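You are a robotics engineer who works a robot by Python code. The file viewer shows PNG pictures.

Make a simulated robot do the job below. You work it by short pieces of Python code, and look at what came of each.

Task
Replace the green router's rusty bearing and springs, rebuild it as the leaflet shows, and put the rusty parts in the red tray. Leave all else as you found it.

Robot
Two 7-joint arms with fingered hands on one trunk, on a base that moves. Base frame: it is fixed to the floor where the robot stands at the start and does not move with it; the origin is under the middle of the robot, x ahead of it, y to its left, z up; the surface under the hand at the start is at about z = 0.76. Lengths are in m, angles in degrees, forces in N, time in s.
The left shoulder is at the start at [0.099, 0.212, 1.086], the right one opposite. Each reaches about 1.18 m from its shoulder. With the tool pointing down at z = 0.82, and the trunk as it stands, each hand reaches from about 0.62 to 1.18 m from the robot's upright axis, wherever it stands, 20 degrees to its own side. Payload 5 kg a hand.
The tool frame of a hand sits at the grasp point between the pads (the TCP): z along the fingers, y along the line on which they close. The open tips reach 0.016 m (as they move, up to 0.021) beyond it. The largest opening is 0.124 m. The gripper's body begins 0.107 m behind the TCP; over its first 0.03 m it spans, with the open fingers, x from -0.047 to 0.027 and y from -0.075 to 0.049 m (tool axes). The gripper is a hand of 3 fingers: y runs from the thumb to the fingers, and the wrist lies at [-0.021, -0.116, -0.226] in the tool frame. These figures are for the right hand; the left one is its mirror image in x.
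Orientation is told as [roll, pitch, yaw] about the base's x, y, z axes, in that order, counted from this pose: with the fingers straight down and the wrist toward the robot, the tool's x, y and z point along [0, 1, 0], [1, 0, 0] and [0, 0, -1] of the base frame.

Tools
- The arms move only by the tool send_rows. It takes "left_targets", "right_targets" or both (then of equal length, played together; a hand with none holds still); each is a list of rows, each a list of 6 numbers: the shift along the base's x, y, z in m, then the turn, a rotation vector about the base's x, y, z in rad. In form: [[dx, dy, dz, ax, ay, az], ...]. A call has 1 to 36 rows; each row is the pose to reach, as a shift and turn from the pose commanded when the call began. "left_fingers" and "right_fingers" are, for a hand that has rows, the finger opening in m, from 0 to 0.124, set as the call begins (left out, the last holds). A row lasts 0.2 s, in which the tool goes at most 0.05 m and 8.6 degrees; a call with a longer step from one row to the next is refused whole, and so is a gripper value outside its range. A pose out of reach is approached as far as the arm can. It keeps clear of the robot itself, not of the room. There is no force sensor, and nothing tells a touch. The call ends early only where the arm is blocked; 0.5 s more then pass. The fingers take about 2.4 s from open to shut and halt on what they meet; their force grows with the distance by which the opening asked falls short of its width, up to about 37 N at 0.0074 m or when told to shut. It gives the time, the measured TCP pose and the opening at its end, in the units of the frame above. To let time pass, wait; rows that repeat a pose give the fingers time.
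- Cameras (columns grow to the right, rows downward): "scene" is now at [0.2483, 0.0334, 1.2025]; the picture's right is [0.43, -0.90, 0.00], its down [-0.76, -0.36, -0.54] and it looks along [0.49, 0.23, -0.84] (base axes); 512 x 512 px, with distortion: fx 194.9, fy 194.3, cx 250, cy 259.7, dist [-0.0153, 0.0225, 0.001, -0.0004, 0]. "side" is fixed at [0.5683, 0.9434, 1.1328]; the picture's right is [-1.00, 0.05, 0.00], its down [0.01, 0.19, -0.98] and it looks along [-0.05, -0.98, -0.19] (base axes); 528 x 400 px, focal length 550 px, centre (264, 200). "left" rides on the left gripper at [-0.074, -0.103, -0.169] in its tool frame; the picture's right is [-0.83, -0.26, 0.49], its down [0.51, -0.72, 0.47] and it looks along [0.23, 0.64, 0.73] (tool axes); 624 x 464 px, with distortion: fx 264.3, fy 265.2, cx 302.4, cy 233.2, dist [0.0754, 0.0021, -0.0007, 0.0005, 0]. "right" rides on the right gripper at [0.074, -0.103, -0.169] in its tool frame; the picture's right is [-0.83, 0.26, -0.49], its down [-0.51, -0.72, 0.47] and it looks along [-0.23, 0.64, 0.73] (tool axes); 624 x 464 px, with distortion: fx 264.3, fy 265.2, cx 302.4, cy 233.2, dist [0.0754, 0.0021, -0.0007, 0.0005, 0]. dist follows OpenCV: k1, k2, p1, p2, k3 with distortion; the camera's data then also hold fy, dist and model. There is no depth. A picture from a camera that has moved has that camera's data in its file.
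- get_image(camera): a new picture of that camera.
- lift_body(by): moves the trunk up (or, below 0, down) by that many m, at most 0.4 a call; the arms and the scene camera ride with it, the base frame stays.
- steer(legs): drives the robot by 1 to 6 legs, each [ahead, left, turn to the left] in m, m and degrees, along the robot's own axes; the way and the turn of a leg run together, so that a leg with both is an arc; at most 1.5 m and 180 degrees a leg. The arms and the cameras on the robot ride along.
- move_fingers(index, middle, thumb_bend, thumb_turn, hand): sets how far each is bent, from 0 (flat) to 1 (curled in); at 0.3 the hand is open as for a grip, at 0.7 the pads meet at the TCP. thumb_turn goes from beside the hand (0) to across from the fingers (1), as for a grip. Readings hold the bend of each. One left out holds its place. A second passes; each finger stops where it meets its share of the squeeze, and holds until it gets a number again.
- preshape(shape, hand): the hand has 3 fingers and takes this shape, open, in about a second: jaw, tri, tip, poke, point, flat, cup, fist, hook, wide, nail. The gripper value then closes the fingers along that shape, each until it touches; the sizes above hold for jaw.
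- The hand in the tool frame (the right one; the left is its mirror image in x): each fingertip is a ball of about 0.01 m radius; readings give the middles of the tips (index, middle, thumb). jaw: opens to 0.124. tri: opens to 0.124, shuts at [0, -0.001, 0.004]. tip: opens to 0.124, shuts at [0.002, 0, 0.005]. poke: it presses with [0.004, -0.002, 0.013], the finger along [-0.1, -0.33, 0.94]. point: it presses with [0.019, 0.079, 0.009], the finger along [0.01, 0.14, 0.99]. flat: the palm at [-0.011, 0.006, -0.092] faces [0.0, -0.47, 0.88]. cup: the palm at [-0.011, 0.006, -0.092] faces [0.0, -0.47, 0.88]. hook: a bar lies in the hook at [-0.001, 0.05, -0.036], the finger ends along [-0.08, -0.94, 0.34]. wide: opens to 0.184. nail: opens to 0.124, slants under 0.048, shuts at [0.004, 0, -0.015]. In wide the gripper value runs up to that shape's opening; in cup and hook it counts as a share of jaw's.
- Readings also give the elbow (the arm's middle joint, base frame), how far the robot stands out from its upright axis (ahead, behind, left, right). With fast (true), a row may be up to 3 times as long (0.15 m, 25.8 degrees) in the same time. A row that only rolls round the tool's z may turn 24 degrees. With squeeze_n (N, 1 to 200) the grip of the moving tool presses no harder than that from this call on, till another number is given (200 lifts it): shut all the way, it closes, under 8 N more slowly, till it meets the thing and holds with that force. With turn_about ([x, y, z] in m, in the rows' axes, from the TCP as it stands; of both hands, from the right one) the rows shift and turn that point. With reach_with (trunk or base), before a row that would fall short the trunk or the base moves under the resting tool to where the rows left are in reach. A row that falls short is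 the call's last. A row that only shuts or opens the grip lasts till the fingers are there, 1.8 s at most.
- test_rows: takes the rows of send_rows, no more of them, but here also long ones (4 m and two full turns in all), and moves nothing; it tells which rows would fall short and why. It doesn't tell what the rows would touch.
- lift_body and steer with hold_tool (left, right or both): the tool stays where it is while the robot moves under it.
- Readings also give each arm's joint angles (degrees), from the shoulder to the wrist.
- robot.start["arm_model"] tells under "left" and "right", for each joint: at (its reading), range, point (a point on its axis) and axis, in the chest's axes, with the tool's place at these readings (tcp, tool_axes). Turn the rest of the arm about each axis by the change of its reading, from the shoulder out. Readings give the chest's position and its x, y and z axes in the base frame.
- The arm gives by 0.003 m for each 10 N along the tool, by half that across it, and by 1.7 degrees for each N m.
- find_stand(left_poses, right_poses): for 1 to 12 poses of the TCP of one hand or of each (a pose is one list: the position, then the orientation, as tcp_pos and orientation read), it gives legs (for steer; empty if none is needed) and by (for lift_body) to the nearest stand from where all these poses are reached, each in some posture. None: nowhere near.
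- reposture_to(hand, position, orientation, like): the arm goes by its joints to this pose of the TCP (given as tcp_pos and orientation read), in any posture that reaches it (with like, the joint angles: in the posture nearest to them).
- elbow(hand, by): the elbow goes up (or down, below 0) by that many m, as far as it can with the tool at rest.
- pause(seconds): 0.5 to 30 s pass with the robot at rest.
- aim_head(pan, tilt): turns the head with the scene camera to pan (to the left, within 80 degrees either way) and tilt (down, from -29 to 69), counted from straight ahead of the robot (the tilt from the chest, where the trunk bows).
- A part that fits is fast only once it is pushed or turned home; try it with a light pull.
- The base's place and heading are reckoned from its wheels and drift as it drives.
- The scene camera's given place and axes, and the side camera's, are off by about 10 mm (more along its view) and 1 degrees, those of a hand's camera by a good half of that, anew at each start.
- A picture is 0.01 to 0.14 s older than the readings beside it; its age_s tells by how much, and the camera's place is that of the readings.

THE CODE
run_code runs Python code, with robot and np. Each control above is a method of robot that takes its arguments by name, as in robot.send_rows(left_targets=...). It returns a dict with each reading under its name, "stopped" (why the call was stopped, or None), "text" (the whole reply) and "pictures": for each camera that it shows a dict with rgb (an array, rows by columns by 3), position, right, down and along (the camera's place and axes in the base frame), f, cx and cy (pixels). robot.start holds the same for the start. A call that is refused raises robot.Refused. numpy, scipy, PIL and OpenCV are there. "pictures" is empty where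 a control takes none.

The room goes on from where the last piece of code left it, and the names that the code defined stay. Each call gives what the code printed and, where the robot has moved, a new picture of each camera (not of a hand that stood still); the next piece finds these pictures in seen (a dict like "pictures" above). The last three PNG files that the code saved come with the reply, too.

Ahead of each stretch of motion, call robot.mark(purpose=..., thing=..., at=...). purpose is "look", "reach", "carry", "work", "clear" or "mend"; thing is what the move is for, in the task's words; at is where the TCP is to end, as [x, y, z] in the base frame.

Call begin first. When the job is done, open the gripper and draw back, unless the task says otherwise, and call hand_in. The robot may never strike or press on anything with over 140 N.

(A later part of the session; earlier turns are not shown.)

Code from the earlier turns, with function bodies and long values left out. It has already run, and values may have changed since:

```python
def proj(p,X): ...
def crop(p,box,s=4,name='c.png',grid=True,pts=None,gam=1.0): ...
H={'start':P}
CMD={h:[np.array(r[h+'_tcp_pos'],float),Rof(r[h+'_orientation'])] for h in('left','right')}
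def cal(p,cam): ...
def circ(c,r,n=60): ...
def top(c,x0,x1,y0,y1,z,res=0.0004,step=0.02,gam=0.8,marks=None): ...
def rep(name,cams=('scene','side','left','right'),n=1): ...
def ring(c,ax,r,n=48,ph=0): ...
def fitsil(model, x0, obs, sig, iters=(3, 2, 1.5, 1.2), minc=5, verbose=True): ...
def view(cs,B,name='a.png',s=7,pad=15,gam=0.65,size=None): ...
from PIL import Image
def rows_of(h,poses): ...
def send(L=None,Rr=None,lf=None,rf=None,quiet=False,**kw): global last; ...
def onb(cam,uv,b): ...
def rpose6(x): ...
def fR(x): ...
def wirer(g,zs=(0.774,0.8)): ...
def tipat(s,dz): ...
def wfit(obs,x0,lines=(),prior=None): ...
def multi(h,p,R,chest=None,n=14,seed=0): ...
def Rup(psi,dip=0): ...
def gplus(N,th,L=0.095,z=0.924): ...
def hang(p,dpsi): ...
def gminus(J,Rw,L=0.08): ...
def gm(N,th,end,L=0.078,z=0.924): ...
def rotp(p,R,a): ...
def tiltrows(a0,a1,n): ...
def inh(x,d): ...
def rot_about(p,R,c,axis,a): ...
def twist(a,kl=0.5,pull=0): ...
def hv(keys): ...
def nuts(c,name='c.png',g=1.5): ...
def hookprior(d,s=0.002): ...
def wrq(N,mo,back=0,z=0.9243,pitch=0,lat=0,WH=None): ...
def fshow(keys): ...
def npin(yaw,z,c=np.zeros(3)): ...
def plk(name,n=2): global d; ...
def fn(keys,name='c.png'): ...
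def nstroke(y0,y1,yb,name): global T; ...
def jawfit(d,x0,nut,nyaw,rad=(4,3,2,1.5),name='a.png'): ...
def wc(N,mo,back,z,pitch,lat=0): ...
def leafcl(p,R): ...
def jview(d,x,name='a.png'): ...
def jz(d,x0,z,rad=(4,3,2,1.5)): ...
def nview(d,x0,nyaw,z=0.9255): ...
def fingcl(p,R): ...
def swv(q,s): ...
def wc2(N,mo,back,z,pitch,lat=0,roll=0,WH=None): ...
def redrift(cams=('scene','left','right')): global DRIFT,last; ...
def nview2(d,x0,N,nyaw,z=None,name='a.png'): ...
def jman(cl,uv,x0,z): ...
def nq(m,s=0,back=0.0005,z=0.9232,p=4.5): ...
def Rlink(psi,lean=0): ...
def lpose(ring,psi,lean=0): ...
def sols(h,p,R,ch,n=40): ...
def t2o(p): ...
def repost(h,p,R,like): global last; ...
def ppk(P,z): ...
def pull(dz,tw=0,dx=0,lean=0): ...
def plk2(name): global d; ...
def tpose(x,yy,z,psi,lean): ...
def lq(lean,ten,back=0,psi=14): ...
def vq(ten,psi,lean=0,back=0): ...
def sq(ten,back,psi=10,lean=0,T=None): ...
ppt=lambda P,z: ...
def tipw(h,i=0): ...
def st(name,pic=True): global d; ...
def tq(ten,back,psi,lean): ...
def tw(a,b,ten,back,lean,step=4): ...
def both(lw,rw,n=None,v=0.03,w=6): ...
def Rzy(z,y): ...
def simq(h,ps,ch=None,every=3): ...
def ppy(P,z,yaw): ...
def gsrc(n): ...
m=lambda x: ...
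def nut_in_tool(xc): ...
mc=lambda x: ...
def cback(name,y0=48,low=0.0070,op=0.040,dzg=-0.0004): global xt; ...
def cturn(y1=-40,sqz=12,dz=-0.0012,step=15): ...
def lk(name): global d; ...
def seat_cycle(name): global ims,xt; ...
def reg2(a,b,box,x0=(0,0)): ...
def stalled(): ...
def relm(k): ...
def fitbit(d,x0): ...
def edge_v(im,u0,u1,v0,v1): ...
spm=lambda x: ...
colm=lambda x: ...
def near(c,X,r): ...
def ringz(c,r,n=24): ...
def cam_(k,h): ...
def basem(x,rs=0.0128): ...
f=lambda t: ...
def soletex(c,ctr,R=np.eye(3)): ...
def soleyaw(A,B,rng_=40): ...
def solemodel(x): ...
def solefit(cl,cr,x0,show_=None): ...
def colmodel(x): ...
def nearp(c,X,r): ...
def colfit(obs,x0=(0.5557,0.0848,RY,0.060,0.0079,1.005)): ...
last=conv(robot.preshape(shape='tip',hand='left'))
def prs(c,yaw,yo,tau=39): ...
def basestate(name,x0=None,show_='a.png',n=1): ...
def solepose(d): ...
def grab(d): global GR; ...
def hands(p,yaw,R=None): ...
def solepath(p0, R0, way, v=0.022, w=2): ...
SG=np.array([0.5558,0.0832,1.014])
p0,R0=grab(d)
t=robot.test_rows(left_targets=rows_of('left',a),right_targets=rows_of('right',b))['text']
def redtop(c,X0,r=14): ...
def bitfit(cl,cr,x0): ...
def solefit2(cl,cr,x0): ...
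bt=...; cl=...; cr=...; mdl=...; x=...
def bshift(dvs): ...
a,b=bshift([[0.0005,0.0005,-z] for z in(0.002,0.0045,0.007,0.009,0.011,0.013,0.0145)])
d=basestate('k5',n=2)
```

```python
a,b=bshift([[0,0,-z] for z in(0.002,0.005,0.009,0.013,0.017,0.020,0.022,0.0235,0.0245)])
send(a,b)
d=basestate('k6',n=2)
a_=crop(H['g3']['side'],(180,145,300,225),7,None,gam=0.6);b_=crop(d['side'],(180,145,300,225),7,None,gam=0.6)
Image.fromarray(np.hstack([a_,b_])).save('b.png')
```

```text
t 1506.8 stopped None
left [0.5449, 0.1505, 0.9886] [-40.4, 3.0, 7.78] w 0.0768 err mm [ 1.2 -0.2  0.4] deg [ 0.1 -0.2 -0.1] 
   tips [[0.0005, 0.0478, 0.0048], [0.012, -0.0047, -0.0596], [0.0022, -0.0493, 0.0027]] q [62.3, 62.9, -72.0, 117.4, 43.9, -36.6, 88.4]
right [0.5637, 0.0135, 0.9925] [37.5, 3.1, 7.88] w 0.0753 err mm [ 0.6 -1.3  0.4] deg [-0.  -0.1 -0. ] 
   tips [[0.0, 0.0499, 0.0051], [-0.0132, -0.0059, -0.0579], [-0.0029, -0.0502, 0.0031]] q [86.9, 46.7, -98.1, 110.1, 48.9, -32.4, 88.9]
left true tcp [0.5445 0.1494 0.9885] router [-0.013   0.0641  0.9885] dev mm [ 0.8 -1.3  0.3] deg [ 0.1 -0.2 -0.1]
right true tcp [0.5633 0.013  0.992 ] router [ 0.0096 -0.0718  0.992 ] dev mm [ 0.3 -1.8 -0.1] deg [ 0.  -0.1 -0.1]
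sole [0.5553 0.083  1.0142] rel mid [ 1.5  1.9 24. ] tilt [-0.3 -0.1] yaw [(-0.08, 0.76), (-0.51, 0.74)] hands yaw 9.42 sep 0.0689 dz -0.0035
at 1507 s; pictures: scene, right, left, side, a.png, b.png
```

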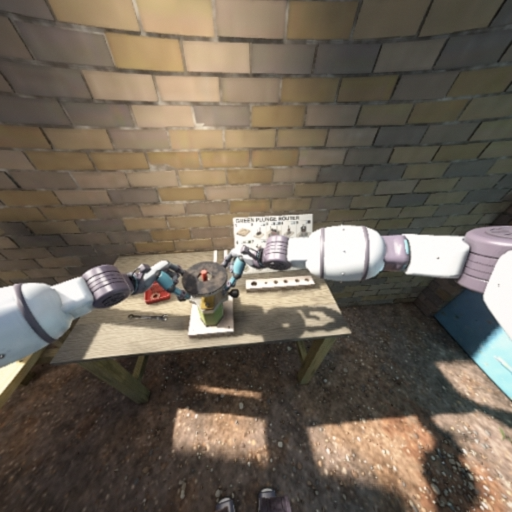

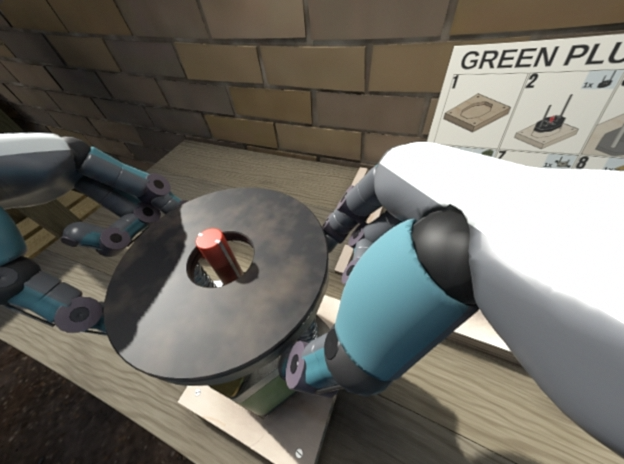

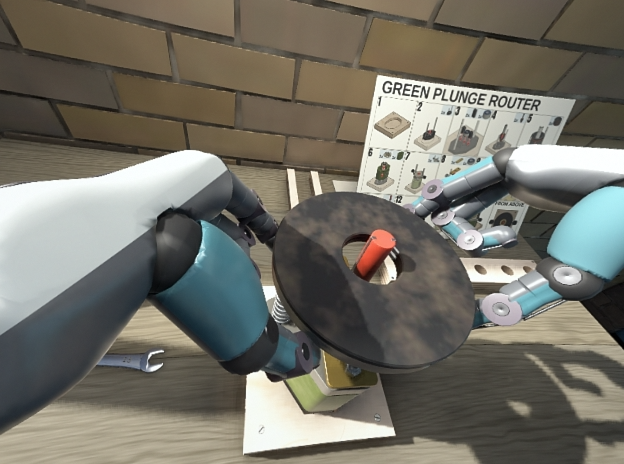

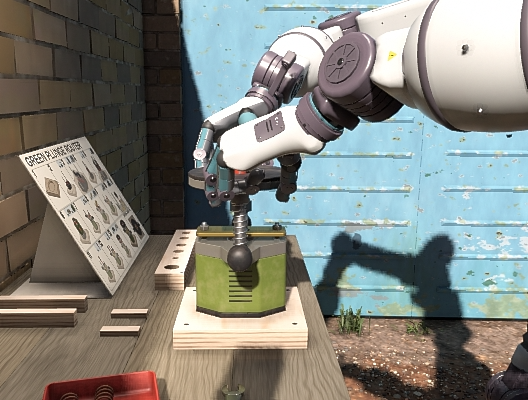

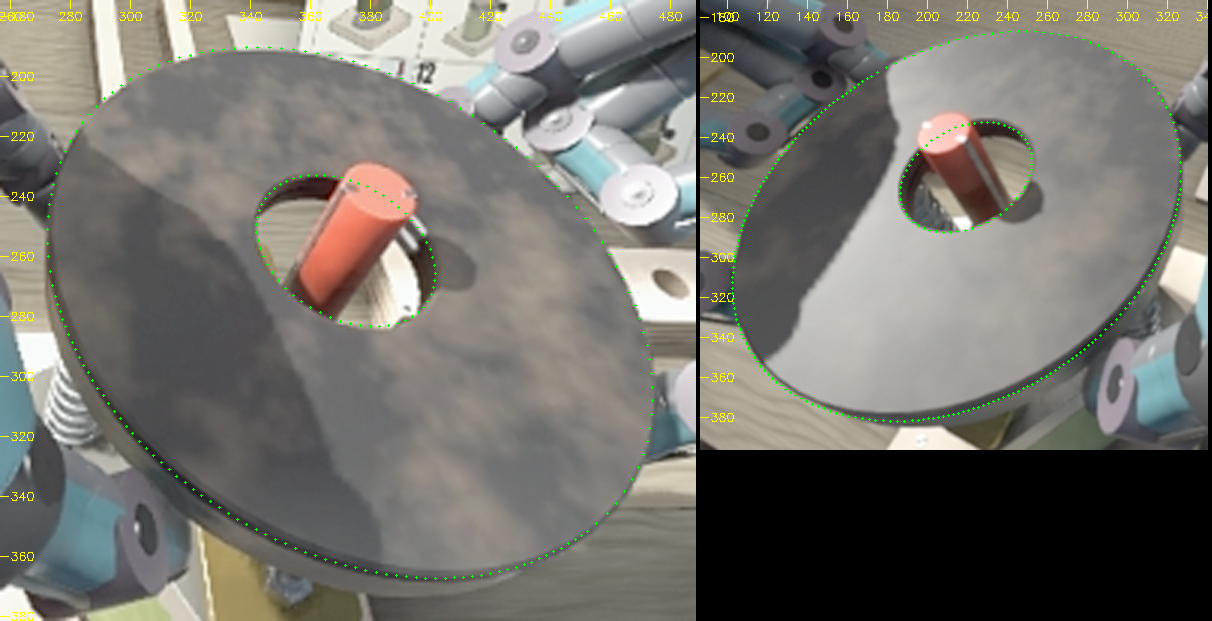

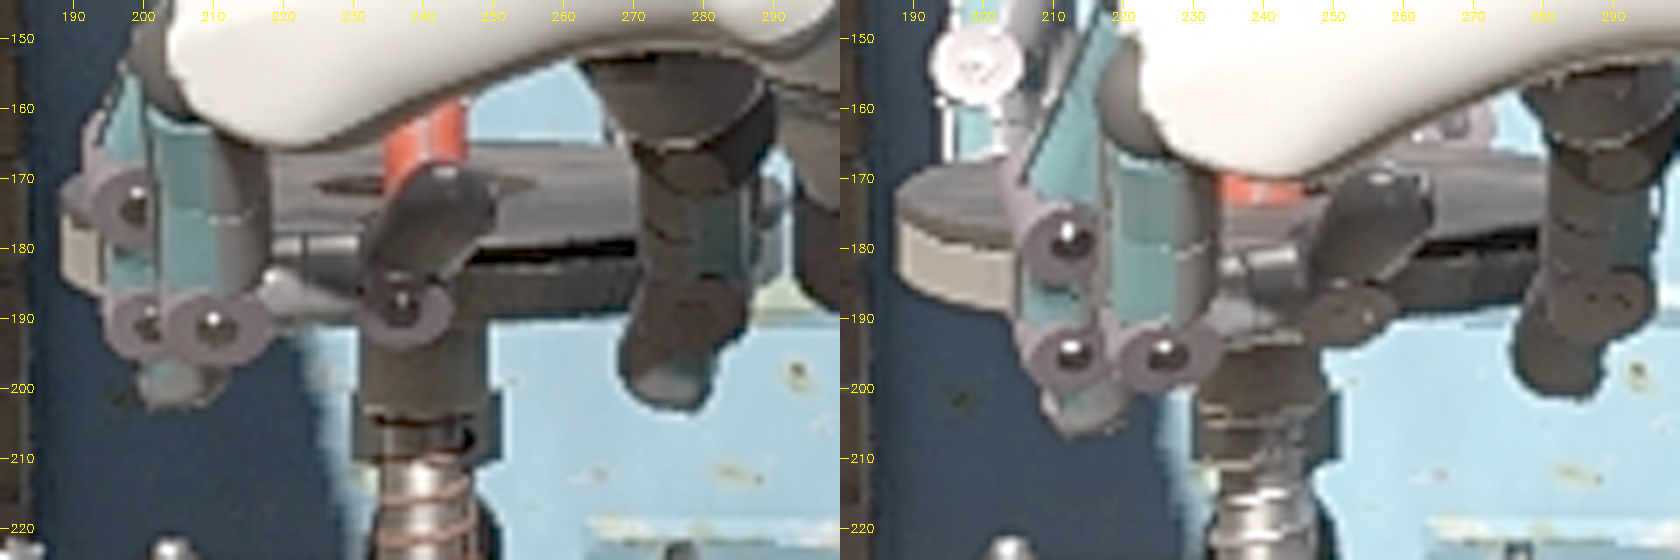

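```python
u=CMD['left'][0]-CMD['right'][0];u[2]=0;u/=np.linalg.norm(u)
robot.mark(purpose='clear',thing='router base with its sole',at=(CMD['right'][0]-0.14*u+[-0.03,0,0.08]).tolist())
st=[(0.002,-0.0005),(0.005,-0.001),(0.010,-0.001),(0.018,0),(0.030,0.002),(0.045,0.008)]
a=[(CMD['left'][0]+s*u+[0,0,z],CMD['left'][1]) for s,z in st];b=[(CMD['right'][0]-s*u+[0,0,z],CMD['right'][1]) for s,z in st]
st2=[(0.066,0.018,0.002),(0.090,0.034,0.008),(0.112,0.052,0.016),(0.128,0.067,0.024),(0.137,0.076,0.028),(0.14,0.08,0.03)]
a2=[(CMD['left'][0]+s*u+[-bk,0,z],CMD['left'][1]) for s,z,bk in st2];b2=[(CMD['right'][0]-s*u+[-bk,0,z],CMD['right'][1]) for s,z,bk in st2]
t=robot.test_rows(left_targets=rows_of('left',a+a2),right_targets=rows_of('right',b+b2))['text'];assert t.startswith('every row'),t
send(a+a2,b+b2,lf=0.10,rf=0.10)
d=rep('end0',n=2)
x,ys=solefit(d['leftc'],d['rightc'],np.r_[0.5555,0.0832,1.014,0,0]);print(x,ys)
Image.fromarray(np.hstack([crop(H['start']['side'],(160,140,320,355),5,None,gam=0.7),crop(d['side'],(160,140,320,355),5,None,gam=0.7)])).save('a.png')
```

```text
t 1509.9 stopped None
left [0.4929, 0.2889, 1.0685] [-40.4, 3.0, 7.78] w 0.1 err mm [-1.1 -0.4  0.3] deg [ 0.1 -0.2 -0.1] 
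   tips [[0.0, 0.0591, 0.005], [0.0128, -0.0039, -0.0573], [-0.0002, -0.0611, 0.0025]] q [68.0, 82.5, -73.0, 122.0, 70.6, -29.3, 67.1]
right [0.5544, -0.1259, 1.0711] [37.5, 3.1, 7.88] w 0.1027 err mm [ 1.6 -2.1 -1. ] deg [-0.  -0.1 -0. ] 
   tips [[0.0001, 0.0585, 0.0037], [-0.0137, -0.0048, -0.0558], [-0.0001, -0.0615, 0.0042]] q [98.8, 62.4, -103.4, 114.6, 74.7, -28.9, 65.2]
left true tcp [0.4927 0.2879 1.0681] router [-0.0685  0.2011  1.0681] dev mm [-1.3 -1.4 -0.1] deg [ 0.2 -0.1 -0.1]
right true tcp [ 0.5547 -0.1252  1.0707] router [ 0.0047 -0.2101  1.0707] dev mm [ 1.9 -1.3 -1.3] deg [-0.   0.1 -0.1]
[ 0.5556  0.0841  1.0146 -0.0098  0.0025] [(-0.13, 0.75), (-0.59, 0.59)]
at 1510 s; pictures: scene, right, left, side, a.png
```

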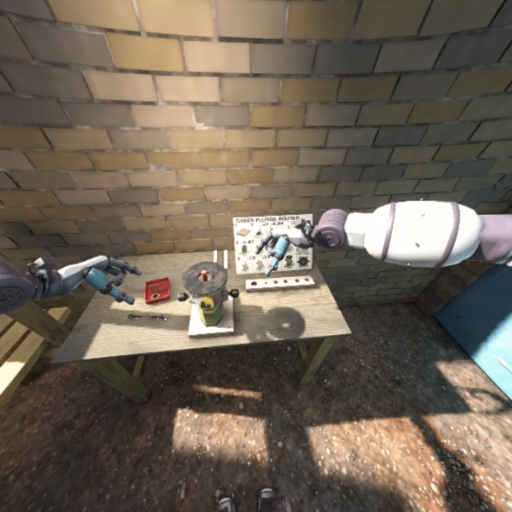

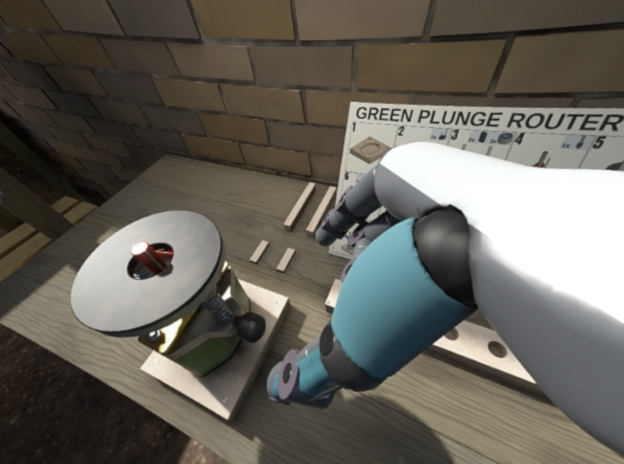

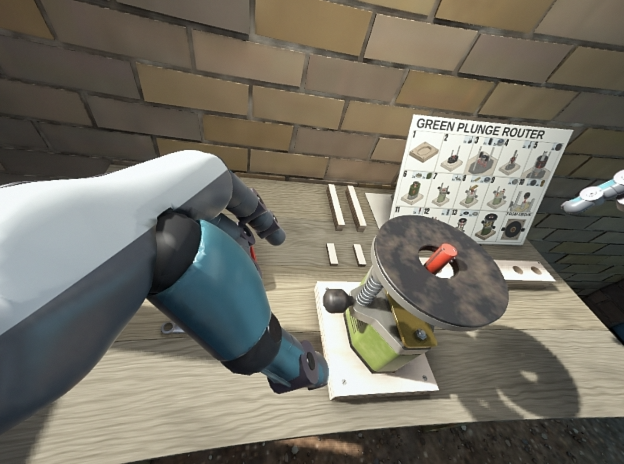

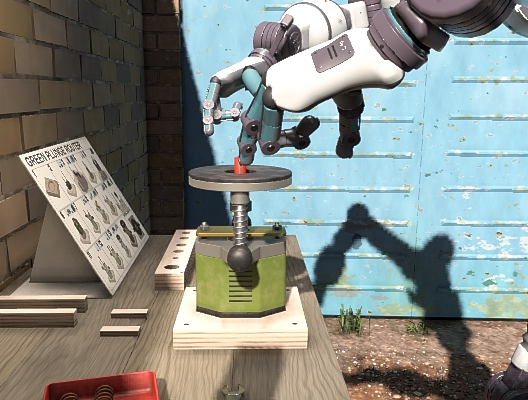

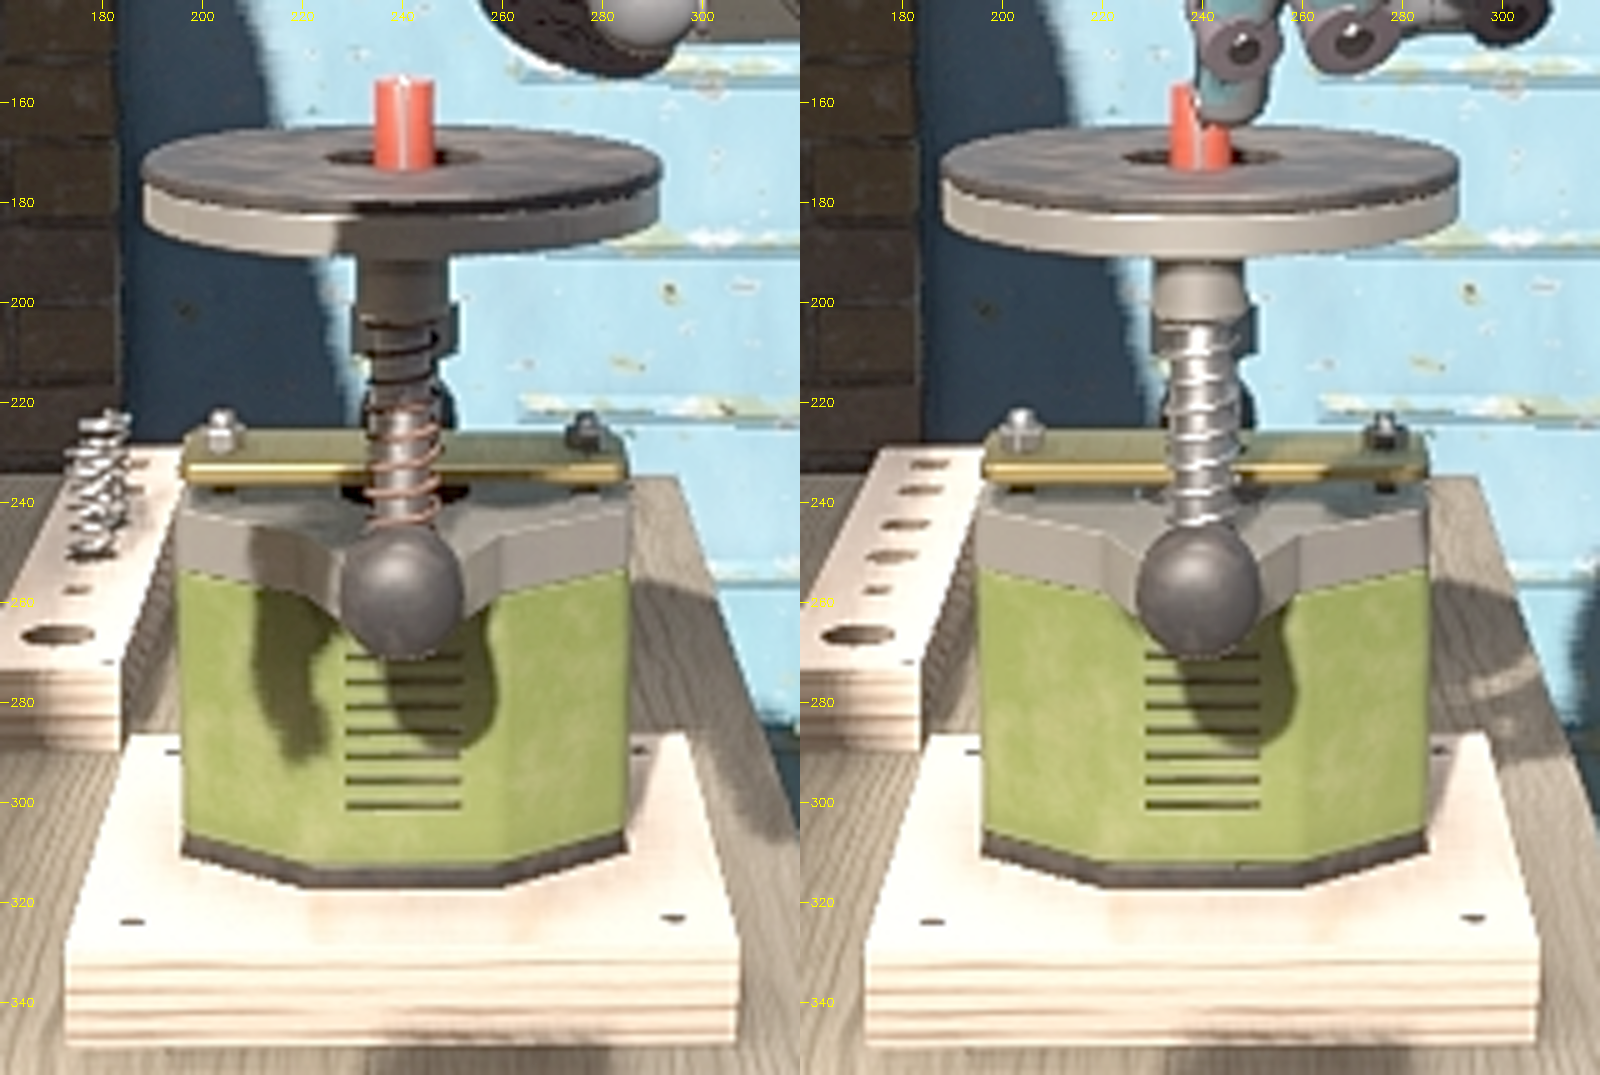

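```python
Image.fromarray(np.hstack([H['start']['side']['rgb'],d['side']['rgb']])).resize((1584,600),Image.LANCZOS).save('a.png')
ims=[top(c,0.40,1.0,-0.52,0.66,0.770,0.0008,step=0.1) for c in(cal(H['start']['scene'],'scene'),d['scenec'])]
Image.fromarray(np.vstack(ims)).save('b.png')
Image.fromarray(np.hstack([crop(H['s2i']['left'],(40,270,320,440),3,None,gam=0.7)[:510],crop(H['s2g']['right'],(70,100,240,270),3,None,gam=0.7)[:510]])).save('c.png')
print(last['left_gripper_width'],last['right_gripper_width'])
```

```text
0.1 0.1027
at 1510 s; pictures: a.png, b.png, c.png
```

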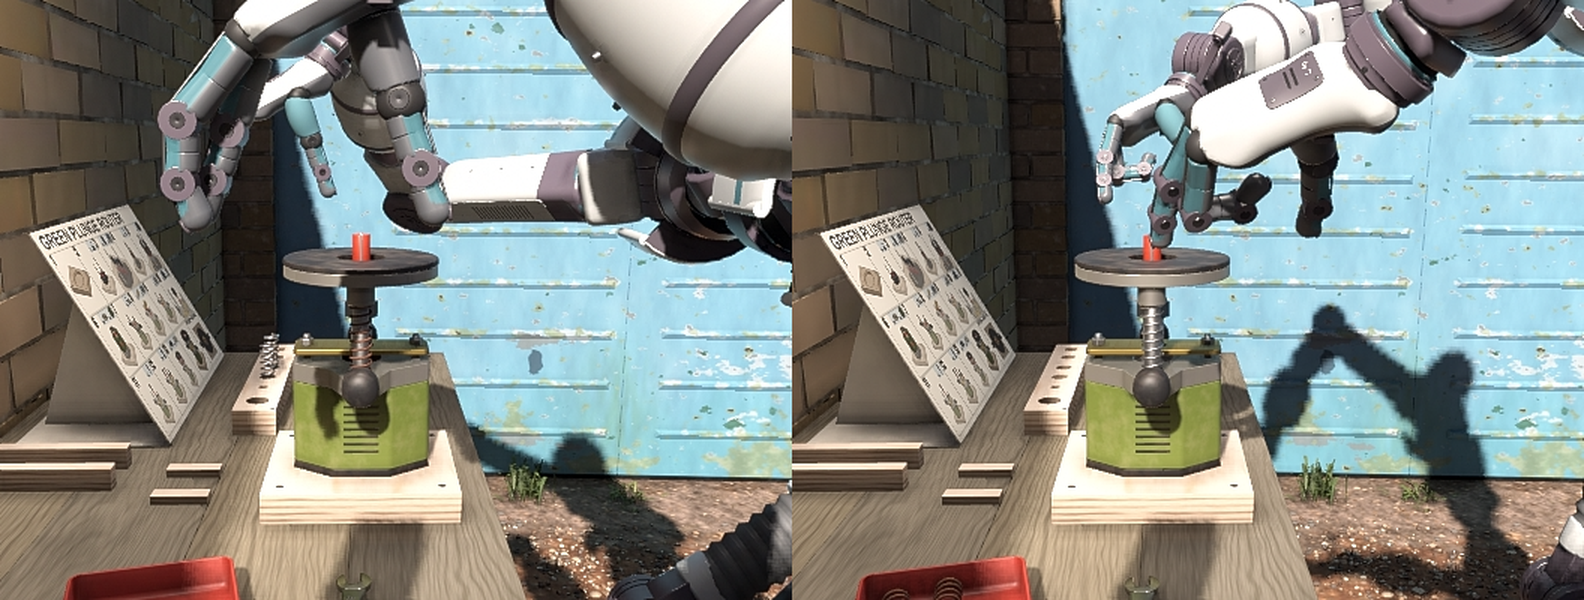

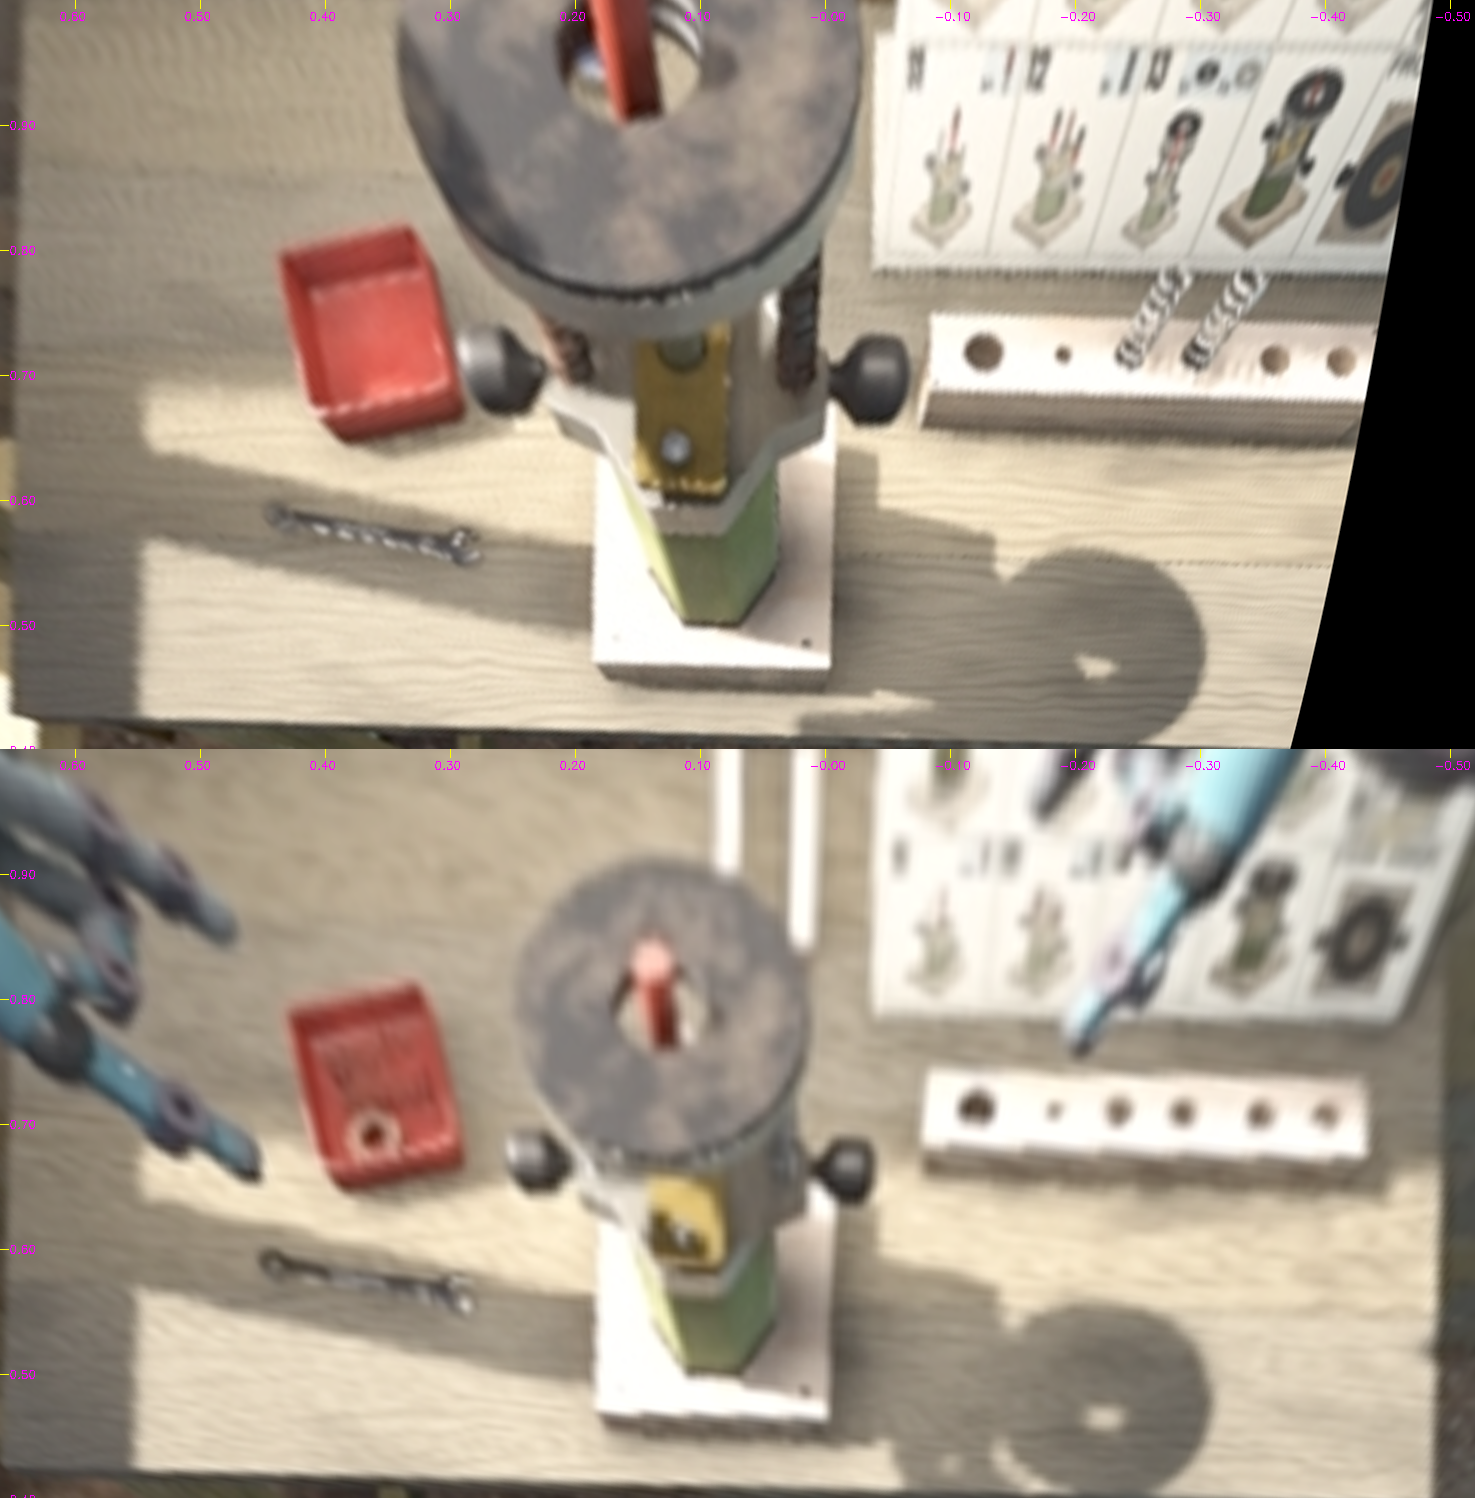

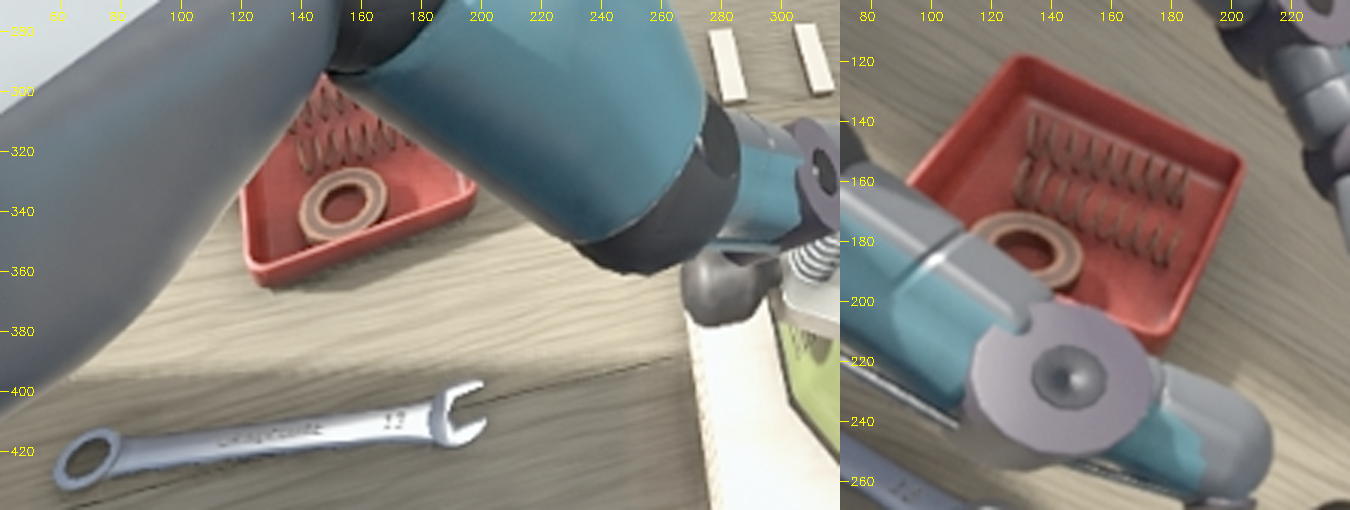

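Request:
hand_in()

```text
Handed in.
```

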